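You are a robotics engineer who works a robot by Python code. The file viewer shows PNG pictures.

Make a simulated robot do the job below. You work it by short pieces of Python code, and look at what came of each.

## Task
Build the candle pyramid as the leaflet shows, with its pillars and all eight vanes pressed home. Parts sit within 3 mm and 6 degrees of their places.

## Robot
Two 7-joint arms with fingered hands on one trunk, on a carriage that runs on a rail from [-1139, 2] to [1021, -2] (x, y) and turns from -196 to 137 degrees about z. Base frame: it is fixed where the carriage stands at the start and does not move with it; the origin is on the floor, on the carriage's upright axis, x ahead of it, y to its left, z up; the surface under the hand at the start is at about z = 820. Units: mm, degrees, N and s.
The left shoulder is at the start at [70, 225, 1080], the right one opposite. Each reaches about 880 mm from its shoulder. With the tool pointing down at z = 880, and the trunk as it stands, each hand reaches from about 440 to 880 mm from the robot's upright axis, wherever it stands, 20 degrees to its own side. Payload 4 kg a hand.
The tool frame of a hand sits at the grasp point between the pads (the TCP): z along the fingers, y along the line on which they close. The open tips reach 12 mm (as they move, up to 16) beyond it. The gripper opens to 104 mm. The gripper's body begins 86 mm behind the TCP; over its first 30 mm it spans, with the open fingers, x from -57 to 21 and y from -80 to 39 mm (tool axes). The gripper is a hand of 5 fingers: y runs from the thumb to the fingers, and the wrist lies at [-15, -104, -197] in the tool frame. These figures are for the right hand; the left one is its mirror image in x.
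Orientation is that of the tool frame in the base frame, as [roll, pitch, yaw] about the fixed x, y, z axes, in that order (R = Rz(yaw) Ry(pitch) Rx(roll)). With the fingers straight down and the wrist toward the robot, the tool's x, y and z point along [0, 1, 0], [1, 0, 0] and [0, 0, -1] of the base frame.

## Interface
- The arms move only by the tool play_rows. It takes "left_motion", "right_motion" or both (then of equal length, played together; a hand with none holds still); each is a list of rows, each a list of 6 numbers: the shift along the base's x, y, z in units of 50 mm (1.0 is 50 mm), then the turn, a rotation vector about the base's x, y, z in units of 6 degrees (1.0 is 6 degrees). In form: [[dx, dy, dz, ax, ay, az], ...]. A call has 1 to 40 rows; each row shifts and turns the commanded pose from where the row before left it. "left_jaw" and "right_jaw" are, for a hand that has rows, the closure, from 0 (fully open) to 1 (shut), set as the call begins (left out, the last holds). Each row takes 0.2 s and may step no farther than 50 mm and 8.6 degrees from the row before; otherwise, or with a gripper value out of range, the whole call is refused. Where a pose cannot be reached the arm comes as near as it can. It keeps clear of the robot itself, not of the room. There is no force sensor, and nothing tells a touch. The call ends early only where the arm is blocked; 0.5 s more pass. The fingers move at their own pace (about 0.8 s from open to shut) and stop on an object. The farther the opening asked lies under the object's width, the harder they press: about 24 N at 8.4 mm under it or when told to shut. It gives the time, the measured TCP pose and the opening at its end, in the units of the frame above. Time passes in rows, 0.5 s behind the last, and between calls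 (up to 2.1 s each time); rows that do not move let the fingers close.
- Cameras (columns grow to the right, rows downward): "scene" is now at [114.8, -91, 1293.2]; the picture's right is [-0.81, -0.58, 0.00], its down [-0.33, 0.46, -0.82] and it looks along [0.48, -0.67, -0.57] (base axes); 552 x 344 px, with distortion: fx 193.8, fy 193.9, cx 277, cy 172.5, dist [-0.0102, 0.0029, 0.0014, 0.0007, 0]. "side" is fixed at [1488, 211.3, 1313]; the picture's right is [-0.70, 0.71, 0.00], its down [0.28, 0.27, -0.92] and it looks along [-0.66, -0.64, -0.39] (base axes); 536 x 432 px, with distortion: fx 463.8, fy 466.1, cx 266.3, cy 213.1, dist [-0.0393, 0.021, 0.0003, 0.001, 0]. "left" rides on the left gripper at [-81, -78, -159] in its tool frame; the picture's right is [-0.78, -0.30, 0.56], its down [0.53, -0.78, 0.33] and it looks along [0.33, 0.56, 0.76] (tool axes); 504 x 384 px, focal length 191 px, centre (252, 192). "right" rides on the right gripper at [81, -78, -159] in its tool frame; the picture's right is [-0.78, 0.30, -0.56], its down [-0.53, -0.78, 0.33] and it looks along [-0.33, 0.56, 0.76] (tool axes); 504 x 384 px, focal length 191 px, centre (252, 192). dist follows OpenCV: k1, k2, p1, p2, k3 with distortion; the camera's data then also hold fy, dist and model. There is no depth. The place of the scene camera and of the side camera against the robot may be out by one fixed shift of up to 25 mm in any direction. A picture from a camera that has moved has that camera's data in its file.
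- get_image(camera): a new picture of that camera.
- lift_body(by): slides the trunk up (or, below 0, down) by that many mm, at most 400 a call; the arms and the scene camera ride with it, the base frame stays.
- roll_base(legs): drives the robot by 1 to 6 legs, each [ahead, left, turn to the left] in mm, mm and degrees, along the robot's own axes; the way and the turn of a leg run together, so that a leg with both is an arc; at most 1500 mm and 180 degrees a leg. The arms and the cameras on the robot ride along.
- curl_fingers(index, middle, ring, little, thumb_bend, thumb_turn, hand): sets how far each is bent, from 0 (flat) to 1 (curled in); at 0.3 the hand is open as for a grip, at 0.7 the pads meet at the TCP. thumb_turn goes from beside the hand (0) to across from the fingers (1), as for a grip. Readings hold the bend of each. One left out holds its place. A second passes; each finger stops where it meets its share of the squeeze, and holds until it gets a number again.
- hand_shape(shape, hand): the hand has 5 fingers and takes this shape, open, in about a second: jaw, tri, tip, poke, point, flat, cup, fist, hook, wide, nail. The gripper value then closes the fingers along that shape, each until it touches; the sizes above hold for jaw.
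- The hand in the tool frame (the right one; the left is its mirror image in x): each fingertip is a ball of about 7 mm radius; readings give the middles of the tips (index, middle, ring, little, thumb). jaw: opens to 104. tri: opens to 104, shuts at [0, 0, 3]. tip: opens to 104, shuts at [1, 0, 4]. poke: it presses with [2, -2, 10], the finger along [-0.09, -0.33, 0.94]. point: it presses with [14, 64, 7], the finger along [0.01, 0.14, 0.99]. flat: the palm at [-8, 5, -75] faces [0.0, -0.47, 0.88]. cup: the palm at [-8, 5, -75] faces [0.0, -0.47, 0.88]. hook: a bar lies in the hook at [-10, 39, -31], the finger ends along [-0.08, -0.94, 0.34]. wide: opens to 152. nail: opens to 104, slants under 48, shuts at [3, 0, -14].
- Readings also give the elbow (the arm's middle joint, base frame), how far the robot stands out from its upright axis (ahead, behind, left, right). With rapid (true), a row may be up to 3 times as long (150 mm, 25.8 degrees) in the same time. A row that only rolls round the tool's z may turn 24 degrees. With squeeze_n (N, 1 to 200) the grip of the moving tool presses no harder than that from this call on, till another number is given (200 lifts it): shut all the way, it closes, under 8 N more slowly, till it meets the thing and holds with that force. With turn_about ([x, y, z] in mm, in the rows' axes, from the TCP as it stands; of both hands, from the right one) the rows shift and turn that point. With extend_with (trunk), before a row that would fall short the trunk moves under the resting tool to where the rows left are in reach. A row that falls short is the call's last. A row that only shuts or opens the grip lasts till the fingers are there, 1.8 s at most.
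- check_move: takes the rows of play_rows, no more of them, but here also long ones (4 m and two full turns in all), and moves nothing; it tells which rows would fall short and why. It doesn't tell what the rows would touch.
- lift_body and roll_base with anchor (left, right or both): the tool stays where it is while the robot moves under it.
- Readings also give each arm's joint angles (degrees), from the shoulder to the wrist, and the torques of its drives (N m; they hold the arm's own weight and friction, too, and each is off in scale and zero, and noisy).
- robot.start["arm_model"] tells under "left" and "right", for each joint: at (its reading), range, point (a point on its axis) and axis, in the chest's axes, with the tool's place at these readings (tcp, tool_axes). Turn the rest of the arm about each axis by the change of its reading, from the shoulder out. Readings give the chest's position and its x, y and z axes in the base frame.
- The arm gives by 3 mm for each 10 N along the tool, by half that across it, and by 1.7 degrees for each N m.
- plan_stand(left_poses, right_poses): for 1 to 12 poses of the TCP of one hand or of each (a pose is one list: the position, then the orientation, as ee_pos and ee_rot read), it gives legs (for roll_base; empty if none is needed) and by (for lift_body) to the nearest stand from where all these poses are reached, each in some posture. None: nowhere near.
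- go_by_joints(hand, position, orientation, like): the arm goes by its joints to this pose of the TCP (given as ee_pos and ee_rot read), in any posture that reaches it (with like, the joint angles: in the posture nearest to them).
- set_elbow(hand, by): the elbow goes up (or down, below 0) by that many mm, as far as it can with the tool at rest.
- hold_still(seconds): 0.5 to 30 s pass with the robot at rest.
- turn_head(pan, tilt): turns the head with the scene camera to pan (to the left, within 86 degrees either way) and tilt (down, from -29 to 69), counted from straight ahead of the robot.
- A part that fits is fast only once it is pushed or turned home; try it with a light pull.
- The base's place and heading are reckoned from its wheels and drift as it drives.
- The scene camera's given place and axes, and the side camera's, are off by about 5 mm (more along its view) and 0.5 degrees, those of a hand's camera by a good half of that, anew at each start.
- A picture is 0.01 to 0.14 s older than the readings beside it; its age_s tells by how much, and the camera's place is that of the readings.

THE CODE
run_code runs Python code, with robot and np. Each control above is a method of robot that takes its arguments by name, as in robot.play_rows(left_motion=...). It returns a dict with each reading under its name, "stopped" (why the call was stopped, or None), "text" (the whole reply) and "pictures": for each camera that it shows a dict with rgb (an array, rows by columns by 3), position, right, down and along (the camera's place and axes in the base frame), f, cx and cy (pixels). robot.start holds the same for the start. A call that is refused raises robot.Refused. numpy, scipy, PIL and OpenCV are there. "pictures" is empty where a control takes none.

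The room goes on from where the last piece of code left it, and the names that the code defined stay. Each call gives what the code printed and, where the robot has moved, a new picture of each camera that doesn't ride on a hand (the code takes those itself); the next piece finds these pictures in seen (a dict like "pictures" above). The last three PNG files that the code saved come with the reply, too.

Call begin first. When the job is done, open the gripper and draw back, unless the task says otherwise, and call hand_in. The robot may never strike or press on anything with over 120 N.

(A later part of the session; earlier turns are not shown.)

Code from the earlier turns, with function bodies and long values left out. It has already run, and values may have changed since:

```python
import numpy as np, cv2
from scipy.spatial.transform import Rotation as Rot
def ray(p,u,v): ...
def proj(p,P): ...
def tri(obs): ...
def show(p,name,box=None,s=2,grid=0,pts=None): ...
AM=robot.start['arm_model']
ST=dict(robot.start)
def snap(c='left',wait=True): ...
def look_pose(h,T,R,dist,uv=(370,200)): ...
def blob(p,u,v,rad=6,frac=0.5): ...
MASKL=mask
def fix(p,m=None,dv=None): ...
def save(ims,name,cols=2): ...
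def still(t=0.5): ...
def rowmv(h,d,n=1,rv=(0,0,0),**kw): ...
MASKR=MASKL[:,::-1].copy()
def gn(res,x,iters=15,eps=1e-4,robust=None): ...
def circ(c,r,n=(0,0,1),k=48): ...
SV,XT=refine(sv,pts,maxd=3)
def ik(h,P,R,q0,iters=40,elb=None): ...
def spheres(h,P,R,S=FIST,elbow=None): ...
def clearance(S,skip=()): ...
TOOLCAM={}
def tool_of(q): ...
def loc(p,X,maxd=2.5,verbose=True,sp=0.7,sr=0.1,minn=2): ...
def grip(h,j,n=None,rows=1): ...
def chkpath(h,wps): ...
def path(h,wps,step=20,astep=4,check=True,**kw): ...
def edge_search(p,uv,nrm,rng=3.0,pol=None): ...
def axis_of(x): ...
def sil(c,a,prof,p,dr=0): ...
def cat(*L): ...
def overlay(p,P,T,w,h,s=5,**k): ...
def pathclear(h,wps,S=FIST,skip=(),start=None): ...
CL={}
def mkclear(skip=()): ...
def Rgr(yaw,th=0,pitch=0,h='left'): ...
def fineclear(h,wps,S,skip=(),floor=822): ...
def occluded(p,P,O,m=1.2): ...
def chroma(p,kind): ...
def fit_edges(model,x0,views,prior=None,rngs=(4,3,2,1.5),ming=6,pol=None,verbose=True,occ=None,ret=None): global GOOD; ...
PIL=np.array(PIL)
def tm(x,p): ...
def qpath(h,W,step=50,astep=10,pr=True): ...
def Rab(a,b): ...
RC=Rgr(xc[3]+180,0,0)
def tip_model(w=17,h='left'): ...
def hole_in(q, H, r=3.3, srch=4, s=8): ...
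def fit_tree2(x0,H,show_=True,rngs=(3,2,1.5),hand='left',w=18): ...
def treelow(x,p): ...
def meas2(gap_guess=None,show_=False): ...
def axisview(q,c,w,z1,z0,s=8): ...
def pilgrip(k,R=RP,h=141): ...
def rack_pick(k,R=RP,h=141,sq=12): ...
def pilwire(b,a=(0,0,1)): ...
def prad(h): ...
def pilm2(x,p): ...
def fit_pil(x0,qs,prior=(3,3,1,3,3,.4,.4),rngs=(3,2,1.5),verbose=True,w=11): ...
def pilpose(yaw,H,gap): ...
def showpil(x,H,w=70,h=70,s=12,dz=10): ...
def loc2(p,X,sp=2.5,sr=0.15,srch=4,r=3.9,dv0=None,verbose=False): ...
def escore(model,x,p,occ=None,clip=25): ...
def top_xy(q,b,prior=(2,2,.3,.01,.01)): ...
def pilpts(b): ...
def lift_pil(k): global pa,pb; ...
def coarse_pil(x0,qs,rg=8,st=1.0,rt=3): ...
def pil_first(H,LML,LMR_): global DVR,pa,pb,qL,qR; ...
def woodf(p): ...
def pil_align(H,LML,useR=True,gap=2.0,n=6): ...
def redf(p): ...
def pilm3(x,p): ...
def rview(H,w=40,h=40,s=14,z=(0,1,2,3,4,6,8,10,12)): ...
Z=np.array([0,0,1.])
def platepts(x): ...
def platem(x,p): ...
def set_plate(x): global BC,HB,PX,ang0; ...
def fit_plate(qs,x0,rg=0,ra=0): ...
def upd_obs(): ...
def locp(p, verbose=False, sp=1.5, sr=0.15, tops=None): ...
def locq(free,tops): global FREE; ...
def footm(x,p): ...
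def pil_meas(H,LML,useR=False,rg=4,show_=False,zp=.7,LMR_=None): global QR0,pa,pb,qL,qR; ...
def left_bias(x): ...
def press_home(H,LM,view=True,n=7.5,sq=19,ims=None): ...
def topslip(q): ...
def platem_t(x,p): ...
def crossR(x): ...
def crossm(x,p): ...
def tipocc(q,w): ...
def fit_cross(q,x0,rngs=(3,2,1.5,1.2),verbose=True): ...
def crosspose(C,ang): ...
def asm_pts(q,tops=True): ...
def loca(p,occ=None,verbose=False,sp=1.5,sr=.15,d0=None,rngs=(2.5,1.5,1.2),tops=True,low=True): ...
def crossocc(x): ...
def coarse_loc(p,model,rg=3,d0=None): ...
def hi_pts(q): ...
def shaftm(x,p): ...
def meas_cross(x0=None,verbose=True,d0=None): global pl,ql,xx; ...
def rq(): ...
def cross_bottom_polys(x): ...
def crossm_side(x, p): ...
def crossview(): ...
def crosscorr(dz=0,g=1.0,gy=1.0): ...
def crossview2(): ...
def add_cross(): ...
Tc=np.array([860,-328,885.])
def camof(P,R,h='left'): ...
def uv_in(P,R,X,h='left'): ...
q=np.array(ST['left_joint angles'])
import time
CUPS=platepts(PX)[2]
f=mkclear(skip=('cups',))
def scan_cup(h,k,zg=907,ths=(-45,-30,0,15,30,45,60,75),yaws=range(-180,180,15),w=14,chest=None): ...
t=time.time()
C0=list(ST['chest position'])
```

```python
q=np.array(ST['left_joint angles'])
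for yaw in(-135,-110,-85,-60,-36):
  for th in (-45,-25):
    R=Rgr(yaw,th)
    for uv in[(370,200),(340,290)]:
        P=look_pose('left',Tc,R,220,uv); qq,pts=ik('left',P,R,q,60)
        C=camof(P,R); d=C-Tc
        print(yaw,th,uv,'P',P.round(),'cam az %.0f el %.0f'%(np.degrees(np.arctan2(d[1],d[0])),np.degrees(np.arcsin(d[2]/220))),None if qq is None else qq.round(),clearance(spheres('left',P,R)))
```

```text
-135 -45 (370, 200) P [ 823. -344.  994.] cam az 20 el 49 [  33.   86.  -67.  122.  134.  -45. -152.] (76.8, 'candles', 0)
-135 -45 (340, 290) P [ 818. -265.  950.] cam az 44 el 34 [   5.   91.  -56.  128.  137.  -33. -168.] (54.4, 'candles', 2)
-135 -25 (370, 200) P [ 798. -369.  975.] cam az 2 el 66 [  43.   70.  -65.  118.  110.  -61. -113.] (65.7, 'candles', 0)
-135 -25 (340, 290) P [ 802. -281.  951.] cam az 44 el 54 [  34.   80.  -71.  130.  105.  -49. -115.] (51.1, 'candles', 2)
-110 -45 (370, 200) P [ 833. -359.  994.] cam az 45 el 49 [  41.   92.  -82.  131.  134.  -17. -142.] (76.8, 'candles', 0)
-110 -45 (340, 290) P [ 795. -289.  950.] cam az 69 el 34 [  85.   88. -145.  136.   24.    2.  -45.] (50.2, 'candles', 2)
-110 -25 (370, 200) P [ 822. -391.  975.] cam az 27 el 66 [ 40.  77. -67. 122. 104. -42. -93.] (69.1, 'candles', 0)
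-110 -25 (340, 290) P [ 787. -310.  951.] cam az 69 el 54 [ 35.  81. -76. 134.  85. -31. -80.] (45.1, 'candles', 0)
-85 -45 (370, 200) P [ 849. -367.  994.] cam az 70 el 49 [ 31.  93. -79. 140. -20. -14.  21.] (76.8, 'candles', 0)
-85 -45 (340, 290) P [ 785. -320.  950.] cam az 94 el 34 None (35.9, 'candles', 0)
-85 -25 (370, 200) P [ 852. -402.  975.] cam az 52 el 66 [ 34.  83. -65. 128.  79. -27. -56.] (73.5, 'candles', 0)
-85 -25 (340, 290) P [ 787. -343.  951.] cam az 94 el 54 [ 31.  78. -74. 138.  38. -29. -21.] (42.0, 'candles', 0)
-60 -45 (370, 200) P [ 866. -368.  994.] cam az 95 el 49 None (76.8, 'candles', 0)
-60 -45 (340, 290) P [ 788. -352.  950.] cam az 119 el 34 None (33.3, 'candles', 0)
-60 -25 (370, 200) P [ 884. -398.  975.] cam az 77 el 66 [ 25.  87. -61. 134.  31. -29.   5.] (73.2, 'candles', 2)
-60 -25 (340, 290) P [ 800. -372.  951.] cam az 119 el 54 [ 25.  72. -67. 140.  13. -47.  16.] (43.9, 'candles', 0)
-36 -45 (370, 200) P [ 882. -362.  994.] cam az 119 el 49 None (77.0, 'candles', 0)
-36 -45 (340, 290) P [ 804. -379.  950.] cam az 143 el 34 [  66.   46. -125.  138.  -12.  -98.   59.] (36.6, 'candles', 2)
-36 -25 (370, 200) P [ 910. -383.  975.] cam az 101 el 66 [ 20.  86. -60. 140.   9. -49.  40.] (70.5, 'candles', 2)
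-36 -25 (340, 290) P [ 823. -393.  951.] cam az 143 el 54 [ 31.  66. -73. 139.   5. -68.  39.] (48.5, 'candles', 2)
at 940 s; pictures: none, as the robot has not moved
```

```python
RA=Rgr(-60,-25); PA=np.array([805,-385,965.])
W=[([520,-425,1085],Rgr(-40,0)),([700,-440,1075],Rgr(-50,-5)),(PA,RA)]
print(pathclear('left',W,skip=('tt','cross')),fineclear('left',W,tip_model(48)))
path('left',W,step=30,astep=5); grip('left',0.6); still()
pA=snap('left')
RB=Rgr(-45,20); PB=np.array([930,-425,935.])
W=[([880,-410,975],Rgr(-52,0)),(PB,RB)]
print(pathclear('left',W),fineclear('left',W,tip_model(27)))
path('left',W,step=25,astep=5); still()
pB=snap('left')
save([show(pA,None,s=1.95,grid=50),show(pB,None,s=1.95,grid=50)],'a')
```

```text
(60.9, 'candles', 0, array([ 805., -385.,  965.])) ((47.2, 'shaft', [-0.0, 48.0, 4.0]), [497.0, -418.0, 1071.0])
left at [ 805.7 -384.7  965.4] err [0.7 0.3 0.4] q [18.4, 71.3, -55.2, 139.2, 21.2, -47.5, 8.3] elbow [1135.6, -118.6, 1207.6] tips [[0.0, 47.7, 3.3], [9.7, -3.5, -47.9], [0.4, -49.3, 3.3]]
gap 42.1 tips [[0.6, 27.3, 3.9], [9.7, -3.5, -47.9], [24.4, -7.2, -54.9], [34.9, -7.7, -61.0], [-0.6, -30.0, 2.6]]
(66.5, 'candles', 2, array([ 930., -425.,  935.])) ((51.7, 'hub', [-0.0, 27.0, 4.0]), [832.0, -394.0, 969.0])
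left at [ 930.  -425.6  934.7] err [ 0.  -0.6 -0.3] q [26.6, 75.2, -51.2, 97.8, 114.8, -47.7, -41.3] elbow [1145.7, -123.9, 1233.3] tips [[0.6, 27.3, 3.9], [9.7, -3.5, -47.9], [-0.6, -30.0, 2.6]]
at 949 s; pictures: scene, side, a.png
```

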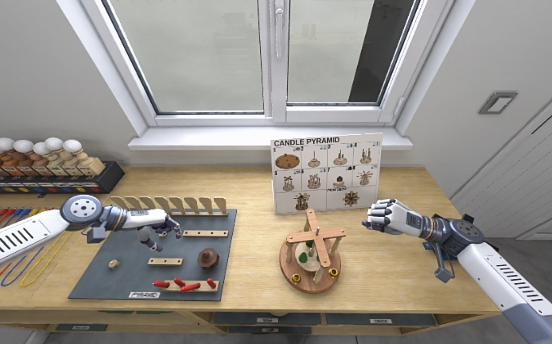

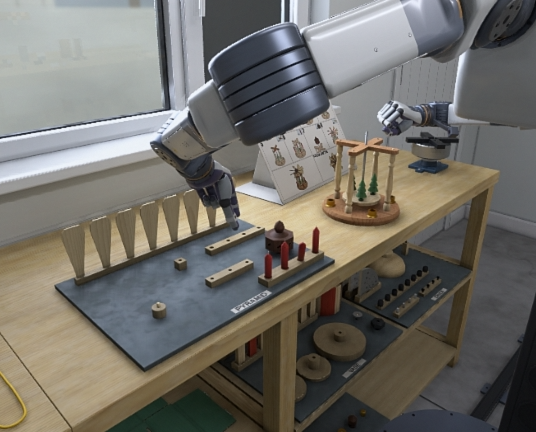

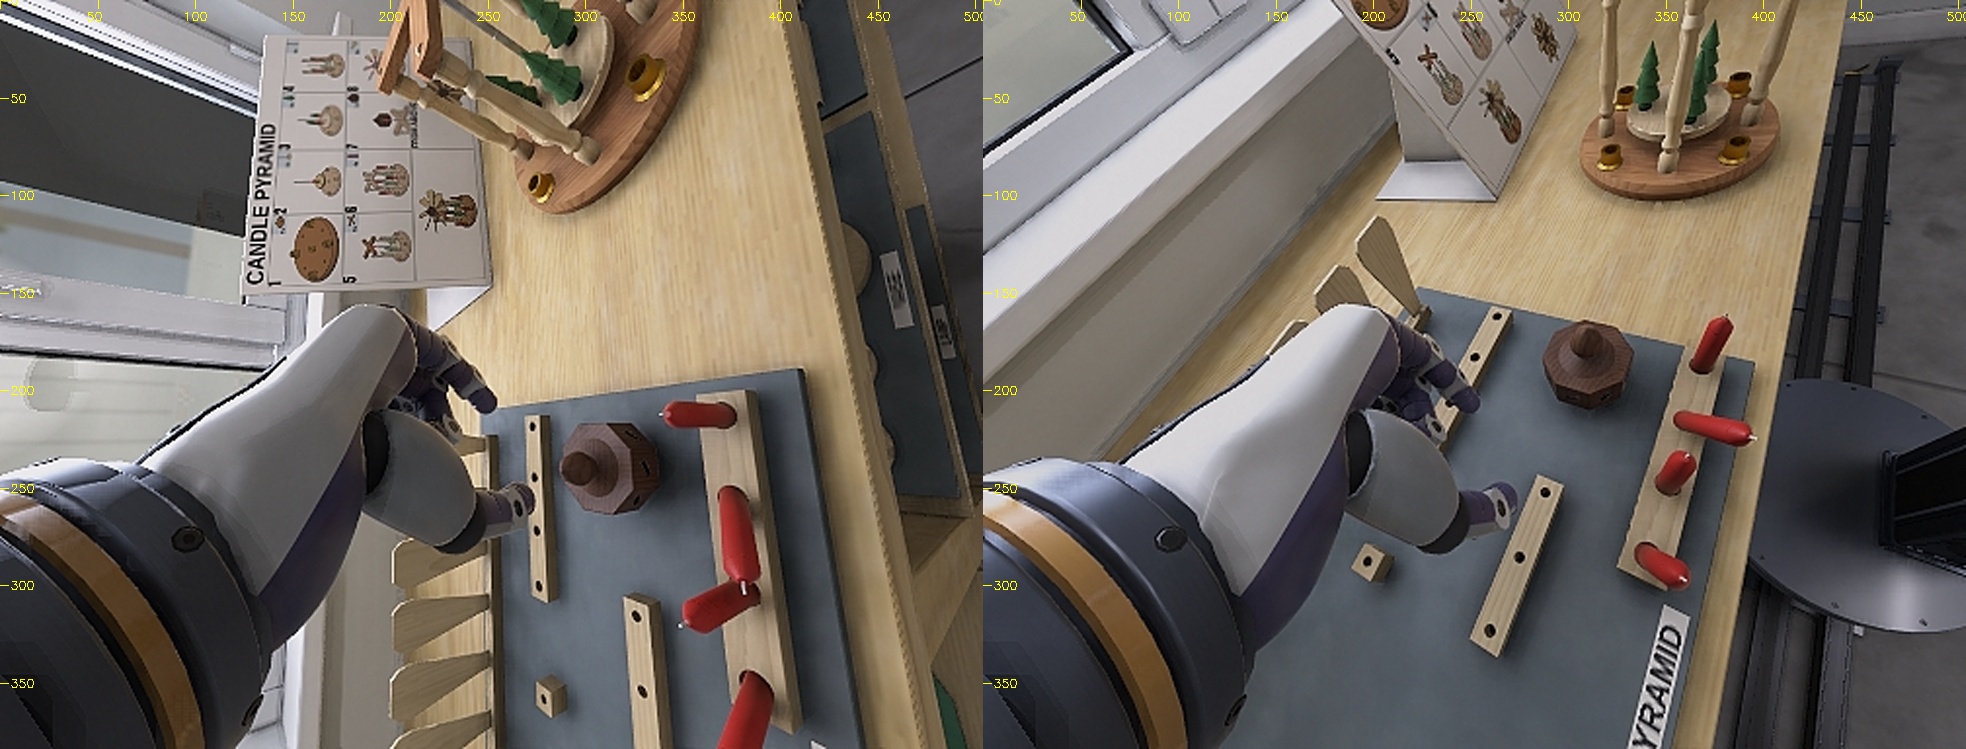

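```python
LMT=np.r_[XT[3:6],np.c_[PIL[:,:2],np.full(len(PIL),843.7)]]
print(LMT)
qA=loc(pA,LMT,maxd=3.5,sp=1.5,sr=.15); qB=loc(pB,LMT,maxd=3.5,sp=1.5,sr=.15)
save([show(qA,None,(320,190,430,384),7,10),show(qB,None,(310,150,420,320),7,10)],'a')
```

```text
[[1013.89 -402.39  844.08]
 [ 968.98 -402.02  844.12]
 [ 923.99 -401.72  844.03]
 [ 933.3  -501.8   843.7 ]
 [ 886.4  -501.41  843.7 ]
 [ 839.51 -501.04  843.7 ]
 [ 792.66 -500.58  843.7 ]]
loc n 5 dv [ 0.85  0.15  0.6   0.03 -0.06 -0.02] res [0.04 0.02 0.08 0.15 0.04]
loc n 4 dv [-0.14 -0.69  0.24 -0.01 -0.03  0.08] res [0.06 0.1  0.05 0.03]
at 949 s; pictures: a.png
```

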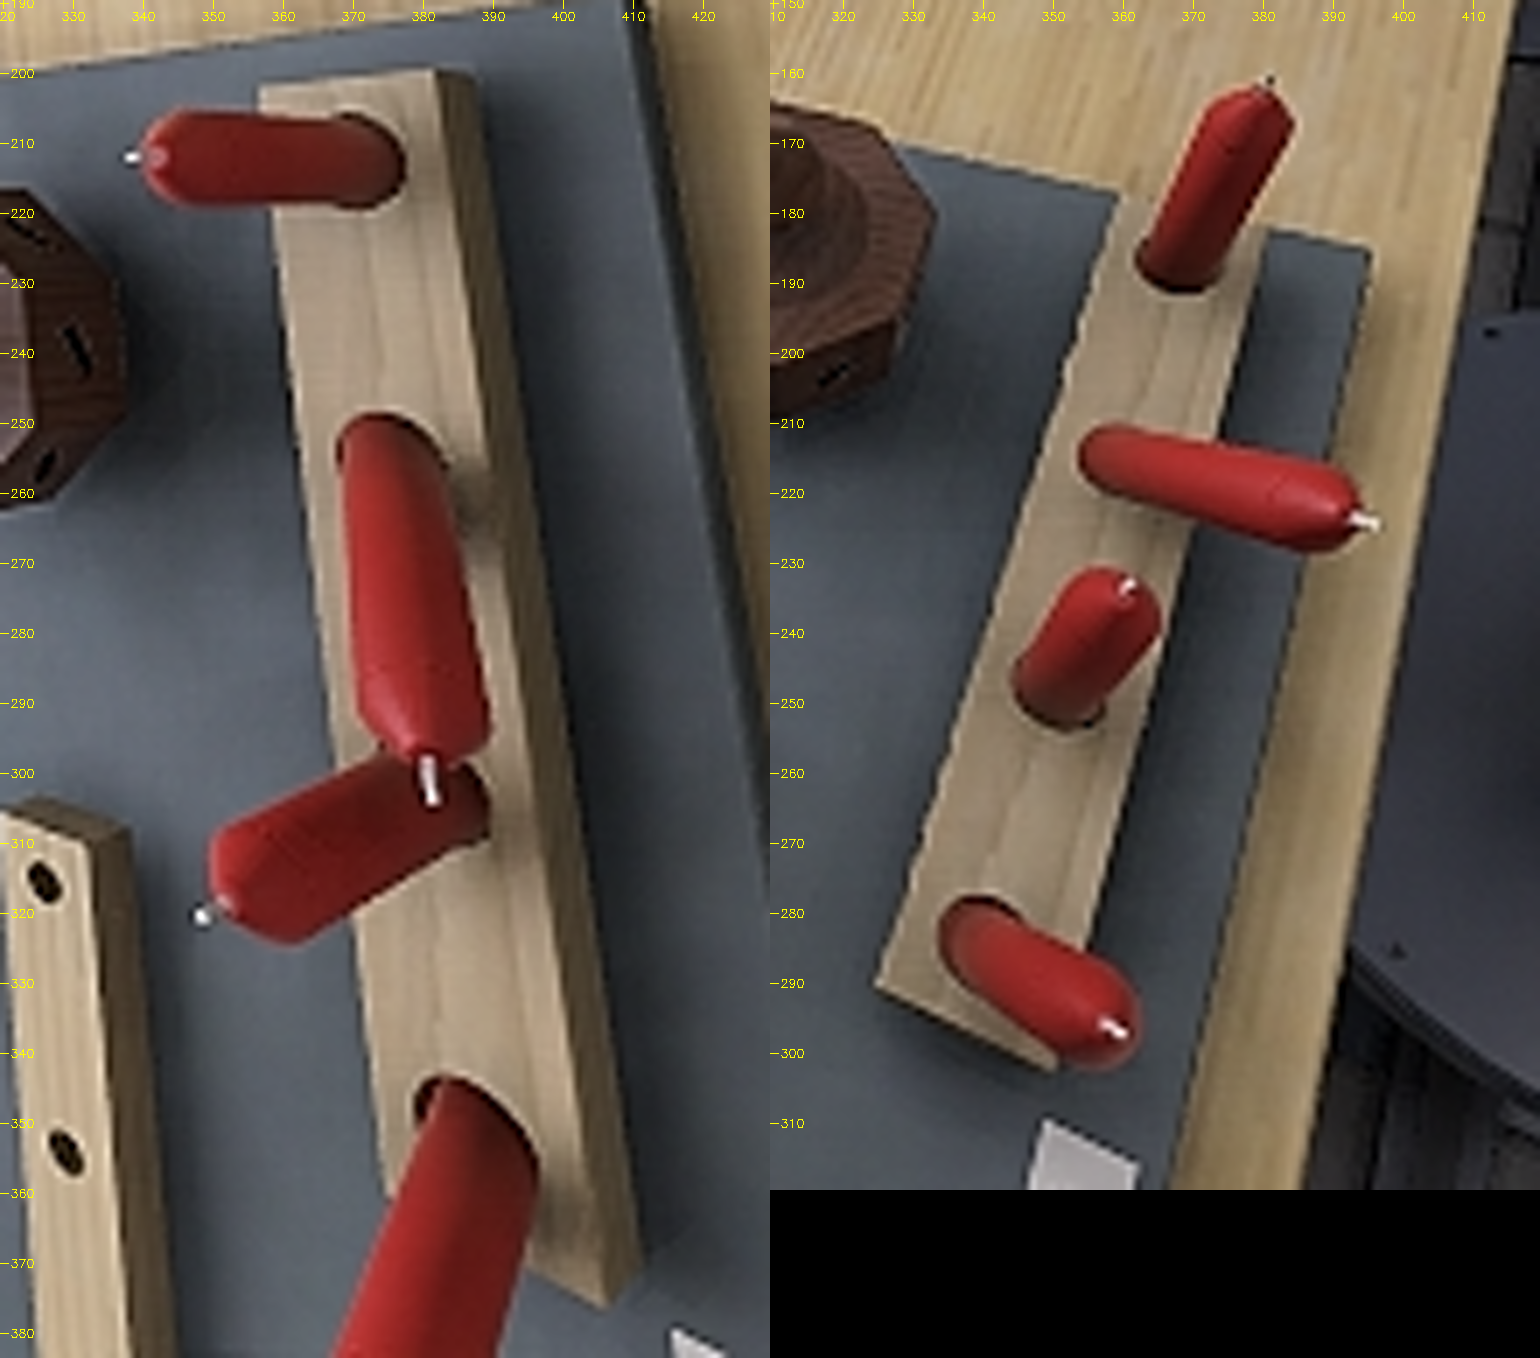

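```python
wt=[((337.5,212),(381,161)),((381.5,304),(396.5,224.5)),((348,320.5),(361.5,232.5))]
wb=[((342,212),(379.7,163.5)),((380.3,297.5),(392,223.3)),((351.5,318.5),(360.2,235))]
hc=[((371,212.5),(368,186)),((375.5,255.5),(359.5,215.5)),((381,303),(351,247.5)),((387.5,352),(340.5,284.5))]
for L in(wt,wb,hc):
    for a,b in L: print(tri([(qA,*a),(qB,*b)]))
    print()
WB=[tri([(qA,*a),(qB,*b)])[0] for a,b in wb]; HC=[tri([(qA,*a),(qB,*b)])[0] for a,b in hc]
o,d=ray(qB,357,295.5); ts=np.linspace(50,300,500); Xs=o+ts[:,None]*d; i=np.argmin(np.abs(np.linalg.norm(Xs-HC[3],axis=1)-np.linalg.norm(WB[0]-HC[0]))+100*(Xs[:,2]<860)); WB.append(Xs[i]); print(WB[3])
def candm(x,p,r=None,zs=(16,20,25,30,35,40,45,50)):
    a=axis_of(x); r=(x[5] if len(x)>5 else RC) if r is None else r
    return sil(x[:3],a,[(-z,r) for z in zs],p)
CAND=[]
for k in range(4):
    a=WB[k]-HC[k]; x0=np.r_[WB[k],np.degrees(np.arctan2(a[0],a[2])),np.degrees(np.arctan2(a[1],a[2])),6.8]
    vs=[chroma(q,'red') for q in(qA,qB)]
    x=fit_edges(candm,x0,vs,prior=(1,1,0.5,3,3,1),pol=(-1,0,0),rngs=(3,2,1.5)); CAND.append(x); print(np.linalg.norm(a))
ims=[]
for q in(qA,qB):
    ims.append(overlay(q,np.concatenate([np.r_[candm(x,q)[0],[x[:3]]] for x in CAND]),[862,-325,875],200,130,6))
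save(ims,'a',1)
```

```text
(array([ 794.32, -331.48,  905.24]), [0.8, 0.8])
(array([ 867.46, -304.74,  903.21]), [0.1, 0.1])
(array([ 888.18, -332.21,  906.5 ]), [0.0, 0.0])

(array([ 793.91, -331.03,  899.24]), [0.2, 0.2])
(array([ 864.78, -307.35,  897.7 ]), [0.0, 0.0])
(array([ 888.55, -332.26,  900.27]), [0.4, 0.4])

(array([ 792.97, -330.57,  843.7 ]), [0.9, 0.9])
(array([ 840.49, -331.67,  842.44]), [0.0, 0.0])
(array([ 887.86, -331.57,  844.82]), [0.2, 0.2])
(array([ 934.33, -332.09,  843.26]), [0.0, 0.0])

[ 944.11 -322.19  897.  ]
fit [ 793.56 -330.96  899.24   -0.23    0.02    6.6 ] sd [0.23 0.26 0.5  0.4  0.44 0.06] ['16/16 med 0.09', '16/16 med 0.05']
55.55350234909516
fit [ 864.6  -307.13  897.69   23.79   24.04    6.75] sd [0.39 0.29 0.48 0.57 0.37 0.06] ['16/16 med 0.18', '16/16 med 0.26']
65.07686042978501
fit [ 888.42 -332.36  900.27   -0.1    -0.08    6.75] sd [0.33 0.29 0.5  0.6  0.55 0.05] ['16/16 med 0.04', '16/16 med 0.07']
55.46290665070905
fit [ 944.2  -322.78  897.02    9.58    8.86    6.74] sd [0.23 0.24 0.5  0.41 0.38 0.05] ['13/16 med 0.10', '16/16 med 0.07']
55.5182905604716
at 949 s; pictures: a.png
```

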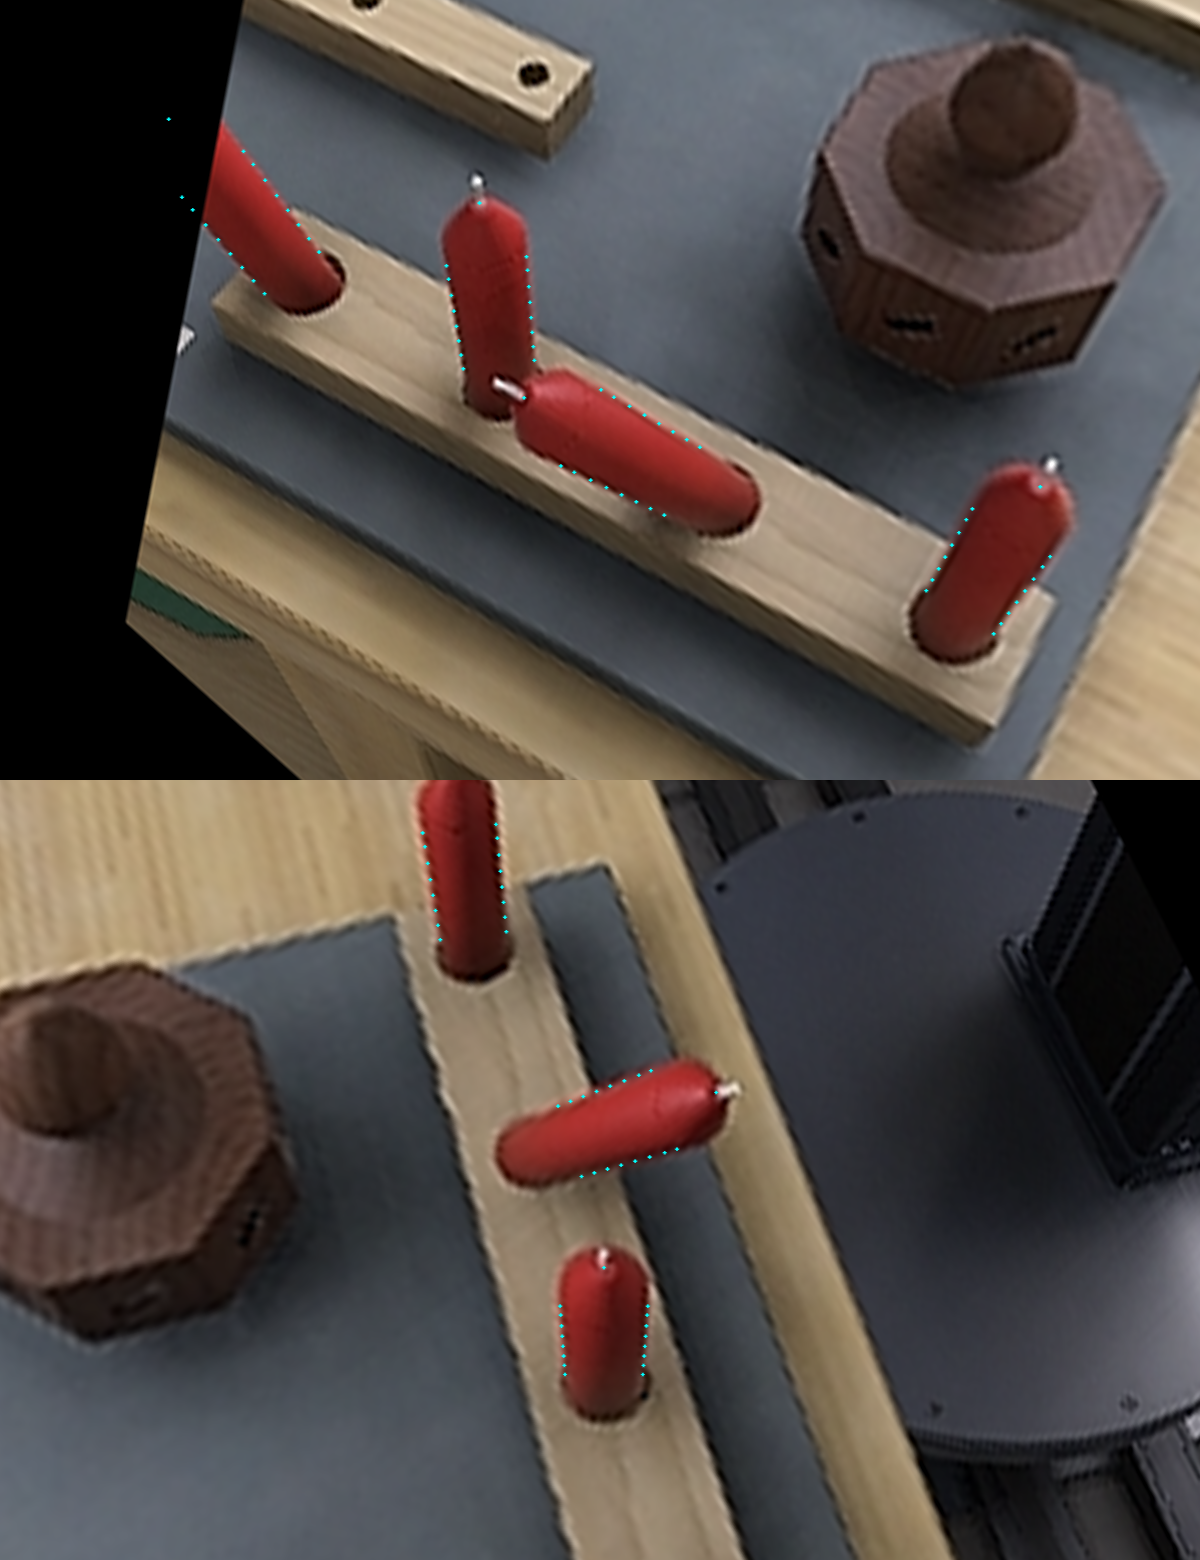

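```python
RC=6.7; LC=70
CL.pop('candles',None)
def candpts(x): a=axis_of(x); return [np.r_[x[:3]-a*t,6.7 if t>6 else (4 if t>0 else 1.5)] for t in np.arange(-6,62,2)]
for k in range(4): CAND[k]=CAND[k][:5]; CL['c%d'%k]=candpts(CAND[k])
CL['crack']=[np.r_[x,y,838,6] for x in np.arange(783,946,4) for y in(-339,-335,-331,-327,-323)]
def cgrasp(x,yaw,th,h='left',d=17):
    a=axis_of(x); R=Rab(Z,a)@Rgr(yaw,th,0,h); return x[:3]-a*d-R@[0,0.0,3.4],R
Pg,Rg=cgrasp(CAND[2],-42,30)
W=[(Pg+[25,-25,50],Rg),(Pg+[0,0,32],Rg)]
print(chkpath('left',W+[(Pg,Rg)])[:200]); print(fineclear('left',W+[(Pg,Rg)],tip_model(24),skip=('c2',)),pathclear('left',W))
qpath('left',W+[(Pg,Rg)])
```

```text
every row is in reach
left fingertips at the last pose, as now bent (base frame): [[869.0, -352.0, 882.0], [915.0, -351.0, 922.0], [930.0, -361.0, 921.0], [940.0, -369.0, 921.0], [907.0, -311.0, 883.0
((14.3, 'c3', [-3.0, -36.0, -31.0]), [890.0, -333.0, 886.0]) (4.8, 'candles', 1, array([ 890., -333.,  918.]))
[ 922. -392.  935.] [ 22.  79. -51. 101. 122. -45. -43.]
[ 915. -358.  936.] [ 17.  83. -52. 104. 130. -43. -47.]
[ 890. -333.  918.] [ 14.  83. -54. 109. 128. -37. -46.]
[ 890. -333.  886.] [ 13.  79. -55. 104. 127. -36. -49.]
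at 949 s; pictures: scene, side
```

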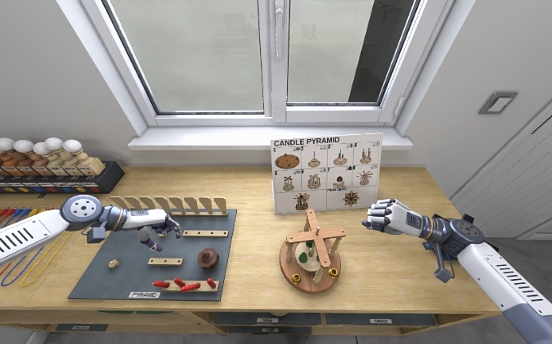

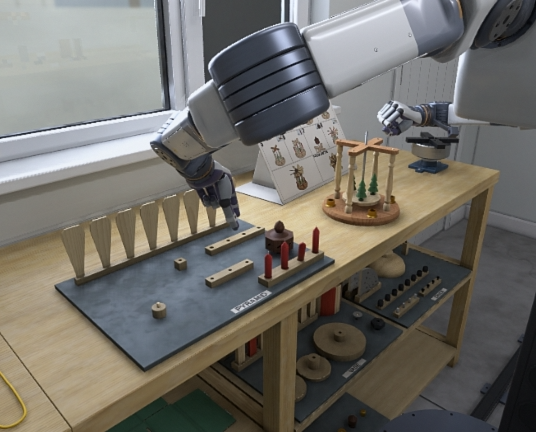

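```python
CIN=[0,1,2,3]
def locm(p,mfn,feat=None,pol=None,occ=None,sp=1.5,sr=.12,rngs=(3,2,1.5),verbose=True,ming=6,X=None,d0=None):
    d=np.zeros(6) if d0 is None else np.array(d0,float); mk=MASKL if p['cam']=='left' else MASKR
    pf=p if feat is None else feat(p)
    for rg in rngs:
        q=fix(pf,dv=d); P,Po,Pt=mfn(q)
        uv=proj(q,P); tn=proj(q,Pt)-uv; n=np.c_[-tn[:,1],tn[:,0]]; n/=np.linalg.norm(n,axis=1)[:,None]; n*=np.sign(((proj(q,Po)-uv)*n).sum(1))[:,None]
        ins=(uv[:,0]>4)&(uv[:,0]<499)&(uv[:,1]>4)&(uv[:,1]<379)&((P-q['position'])@q['along']>20)
        if occ is not None: ins&=~occluded(q,P,occ)
        P,uv,n=P[ins],uv[ins],n[ins]
        off,g=edge_search(q,uv,n,rg,pol); good=(g>ming); P,n,tg=P[good],n[good],(uv+n*off[:,None])[good]
        XX=[];UV=[]
        if X is not None:
            q1=fix(p,dv=d)
            for x in X:
                z=(x-q['position'])@q['along']
                if z<20: continue
                u,v=proj(q,x)[0]
                if not(6<u<497 and 6<v<377) or mk[int(v),int(u)]==0: continue
                b=blob(q1,u,v,int(max(4,round(4.5*191/z)+1)))
                if b and np.hypot(b[0]-u,b[1]-v)<3: XX.append(x);UV.append(b[:2])
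        def res(d):
            qq=fix(p,dv=d); e=((proj(qq,np.array(XX))-np.array(UV)).ravel()/0.12) if XX else []
            return np.r_[((proj(qq,P)-tg)*n).sum(1)/0.3,e,d[:3]/sp,d[3:]/sr]
        d,r,sd=gn(res,d,iters=5,robust=1.5)
    if verbose: print('locm',p['cam'],d,'sd',sd[:3],'n',len(P),len(XX),'med %.2f'%(np.median(np.abs(r[:len(P)]))*0.3))
    q=fix(p,dv=d); q['dv']=d; q['used']=P; return q
def tipocc(q,w):
    P,R=tool_of(q); h=q['cam']; S=tip_model(w,h); S=S[np.linalg.norm(S[:,:3]-[-81 if h=='left' else 81,-78,-159],axis=1)>50]; return np.c_[P+S[:,:3]@R.T,S[:,3]]
redc=lambda p: chroma(p,'red')
def locc(h='left',w=24,ks=None,verbose=True):
    p=snap(h); ks=CIN if ks is None else ks
    return locm(p,lambda q: cat(*[candm(CAND[k],q) for k in ks]),redc,(-1,0,0),tipocc(fix(p),w),X=LMT,verbose=verbose)
grip('left',0.68,200)
path('left',W,step=20); still()
q=locc(); Pt,Rt=tool_of(q); print('err',Pt-W[-1][0],np.degrees(Rot.from_matrix(Rt@Rg.T).as_rotvec()))
save([overlay(q,q['used'],[880,-328,880],200,160,5),show(q,None,s=1.95)],'a')
```

```text
gap 31.4 tips [[0.3, 19.9, 3.2], [9.2, -4.2, -48.1], [25.2, -7.0, -55.8], [37.5, -7.6, -62.7], [0.2, -20.0, 1.7]]
left at [ 891.  -333.3  918.6] err [1.3  0.18 0.38] q [13.7, 82.7, -53.1, 108.6, 127.8, -37.0, -46.2] elbow [1153.8, -94.2, 1266.0] tips [[0.3, 22.5, 3.6], [9.0, -4.5, -47.2], [-0.3, -25.0, 2.8]]
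locm left [ 1.41 -1.4   0.08  0.01 -0.05 -0.04] sd [0.51 0.47 0.76] n 51 0 med 0.08
err [1.4  0.31 0.54] [ 0.27  0.05 -0.04]
at 952 s; pictures: scene, side, a.png
```

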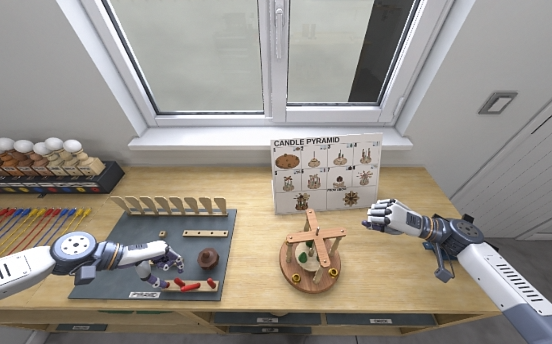

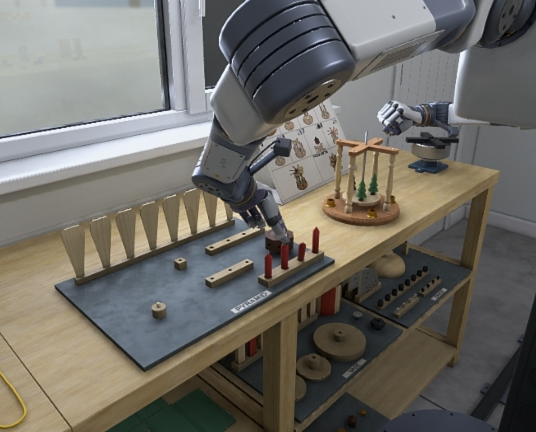

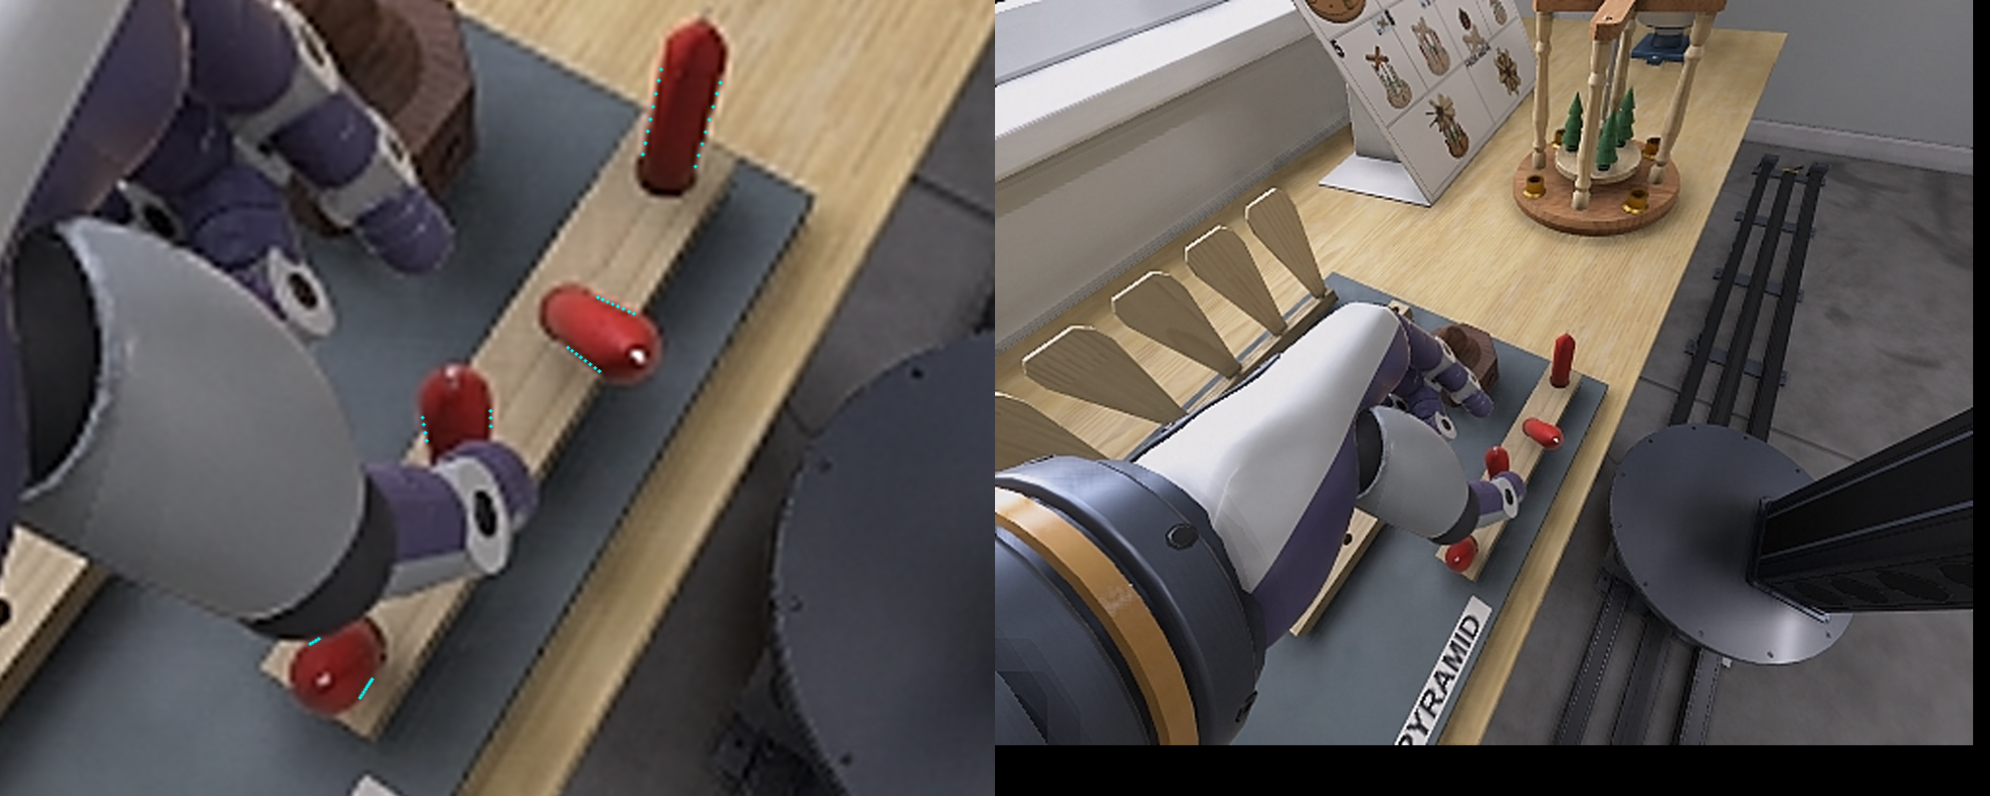

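```python
f=mkclear(skip=('cups',))
def footvis(th,w=14.5):
    S=tip_model(w); S=S[np.linalg.norm(S[:,:3]-[-81,-78,-159],axis=1)>50]
    a=np.array([np.sin(np.radians(th)),0,np.cos(np.radians(th))]); c=np.array([0,0,3.4])+a*53
    Pp=np.array([c+6.7*(np.cos(t)*np.array([0,1,0])+np.sin(t)*np.cross(a,[0,1,0])) for t in np.linspace(0,6.28,24)])
    return 1-occluded(dict(position=np.array([-81,-78,-159.])),Pp,S,0).mean()
for th in(0,5,10,15,20):
    o=[]
    for yaw in(-60,-52,-45,-37,-30,-22,-15):
        R=Rgr(yaw,th); o.append(min(f(tip_model(w),np.r_[CUPS[3][:2],z]-R@[0,0,3.4],R)[0] for z in(896,905,915) for w in(14.5,22)))
    print(th,'vis %.2f'%footvis(th),o)
```

```text
0 vis 1.00 [2.2, 3.0, 4.2, 0.6, -1.8, -4.0, -5.5]
5 vis 1.00 [4.8, 6.4, 8.3, 7.1, 3.9, 0.4, -2.0]
10 vis 0.88 [7.4, 9.9, 12.5, 12.4, 9.1, 5.5, 1.9]
15 vis 0.62 [10.0, 13.7, 17.2, 18.1, 14.1, 9.8, 6.5]
20 vis 0.38 [12.4, 16.7, 20.5, 23.8, 19.6, 14.6, 10.3]
at 952 s; pictures: none, as the robot has not moved
```

```python
Pg,Rg=cgrasp(CAND[2],-42,12)
print(fineclear('left',[(Pg+[0,0,32],Rg),(Pg,Rg)],tip_model(24),skip=('c2',)))
path('left',[(Pg+[0,0,32],Rg)],step=20,astep=3); still()
q=locc(); Pt,Rt=tool_of(q); e=Pg+[0,0,32]-Pt; print('err',-e)
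rowmv('left',e+[0,0,-26],n=5); still()
q=locc(); Pt,Rt=tool_of(q); e=Pg-Pt; print('to go',e)
rowmv('left',e*[.7,.7,1],n=3); still()
q=locc(); Pt,Rt=tool_of(q); print('err in tool',Rt.T@(Pt-Pg),ST['left_fingertips'])
save([overlay(q,q['used'],[880,-328,880],200,160,5),show(q,None,s=1.95)],'a')
```

```text
((20.5, 'c3', [-1.0, -32.0, -11.0]), [889.0, -333.0, 887.0])
left at [ 886.  -332.4  917.7] err [-2.96  0.42 -0.9 ] q [14.1, 87.3, -56.9, 122.0, 88.5, -21.4, -17.9] elbow [1159.7, -85.8, 1292.6] tips [[0.3, 22.5, 3.6], [9.0, -4.5, -47.2], [-0.3, -25.0, 2.8]]
locm left [ 0.62 -0.81  0.31  0.02 -0.05 -0.05] sd [0.42 0.38 0.4 ] n 54 2 med 0.08
err [-1.94  0.6  -1.3 ]
locm left [ 0.91 -0.47 -0.28  0.01 -0.22 -0.14] sd [0.44 0.36 0.38] n 53 2 med 0.10
to go [-0.55  0.93 -7.27]
locm left [ 0.02  0.33 -1.25 -0.   -0.27 -0.16] sd [0.46 0.35 0.38] n 55 1 med 0.11
err in tool [ 0.42 -0.45  0.06] [[0.3, 22.5, 3.6], [9.0, -4.5, -47.2], [25.2, -7.0, -55.8], [37.5, -7.6, -62.7], [-0.3, -25.0, 2.8]]
at 957 s; pictures: scene, side, a.png
```

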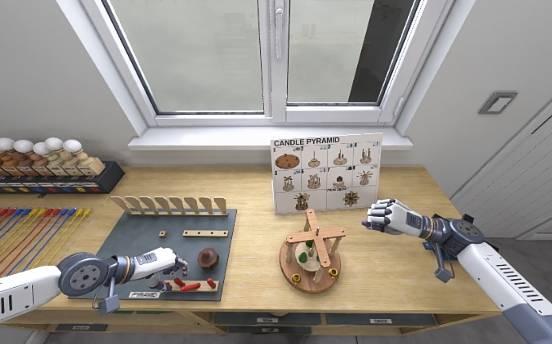

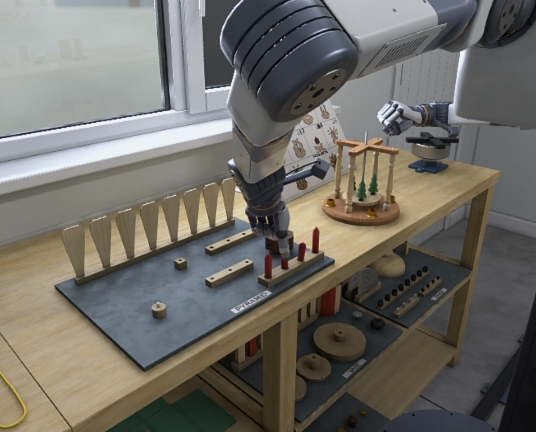

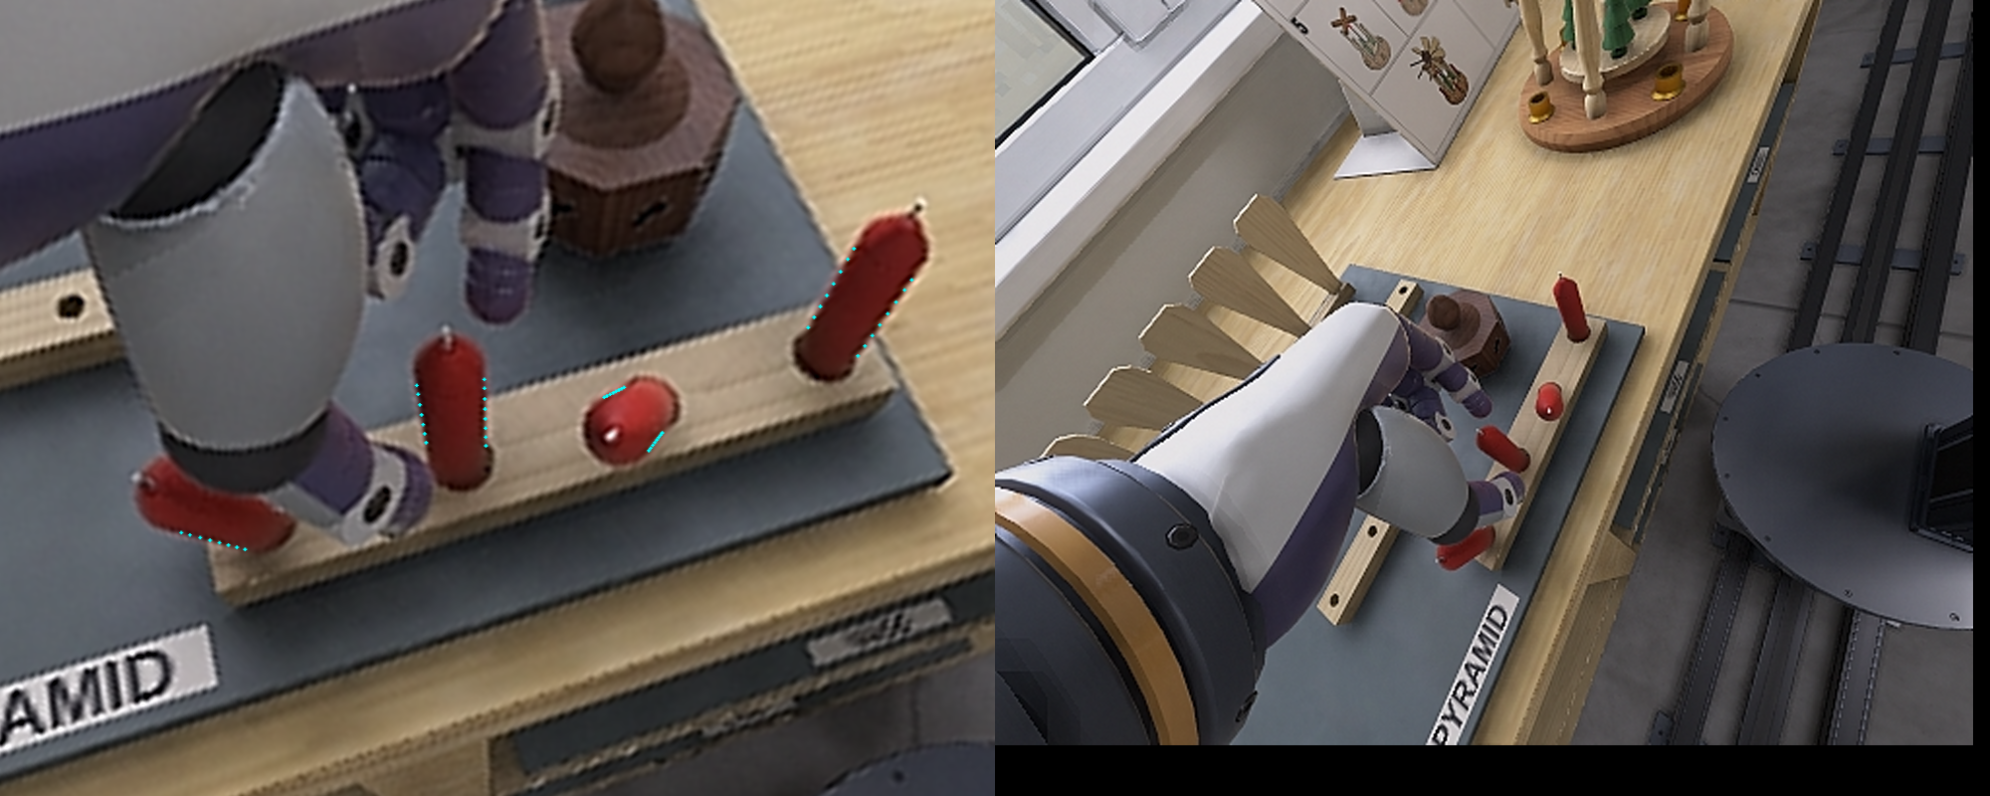

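```python
grip('left',1.0,5,rows=3); still()
CIN=[0,1,3]; q1=locc(w=14.5); print(tool_of(q1)[0]-Pg)
rowmv('left',[0,0,10],n=3); rowmv('left',[0,0,20],n=3); still(); print(ST['left_fingertips'],ST['left_finger_gap'])
q2=locc(w=14.5); Pt,Rt=tool_of(q2); G=Pt+Rt@[0,0,3.4]
xg=np.r_[G+[0,0,17],0,0]
save([overlay(q1,candm(CAND[2],q1)[0],CAND[2][:3]-[0,0,25],70,70,12),overlay(q2,np.r_[candm(xg,q2)[0],circ(G-[0,0,53],6.7)],G-[0,0,12],70,70,12)],'a')
```

```text
gap 7.7 tips [[-1.1, 11.3, 4.1], [8.5, -2.6, -54.5], [24.9, -6.5, -62.8], [35.9, -7.1, -67.9], [-0.1, -12.9, 3.7]]
locm left [ 0.17  0.43 -1.21 -0.03 -0.18 -0.08] sd [0.38 0.26 0.38] n 48 2 med 0.13
[ 0.51  0.07 -0.34]
[[-1.1, 11.3, 4.1], [8.2, -2.1, -57.1], [25.1, -6.4, -63.9], [36.5, -6.0, -69.4], [-0.1, -12.9, 3.7]] 7.7
locm left [ 0.42 -1.39  1.17 -0.06 -0.09 -0.02] sd [0.47 0.41 0.42] n 48 2 med 0.10
at 962 s; pictures: scene, side, a.png
```

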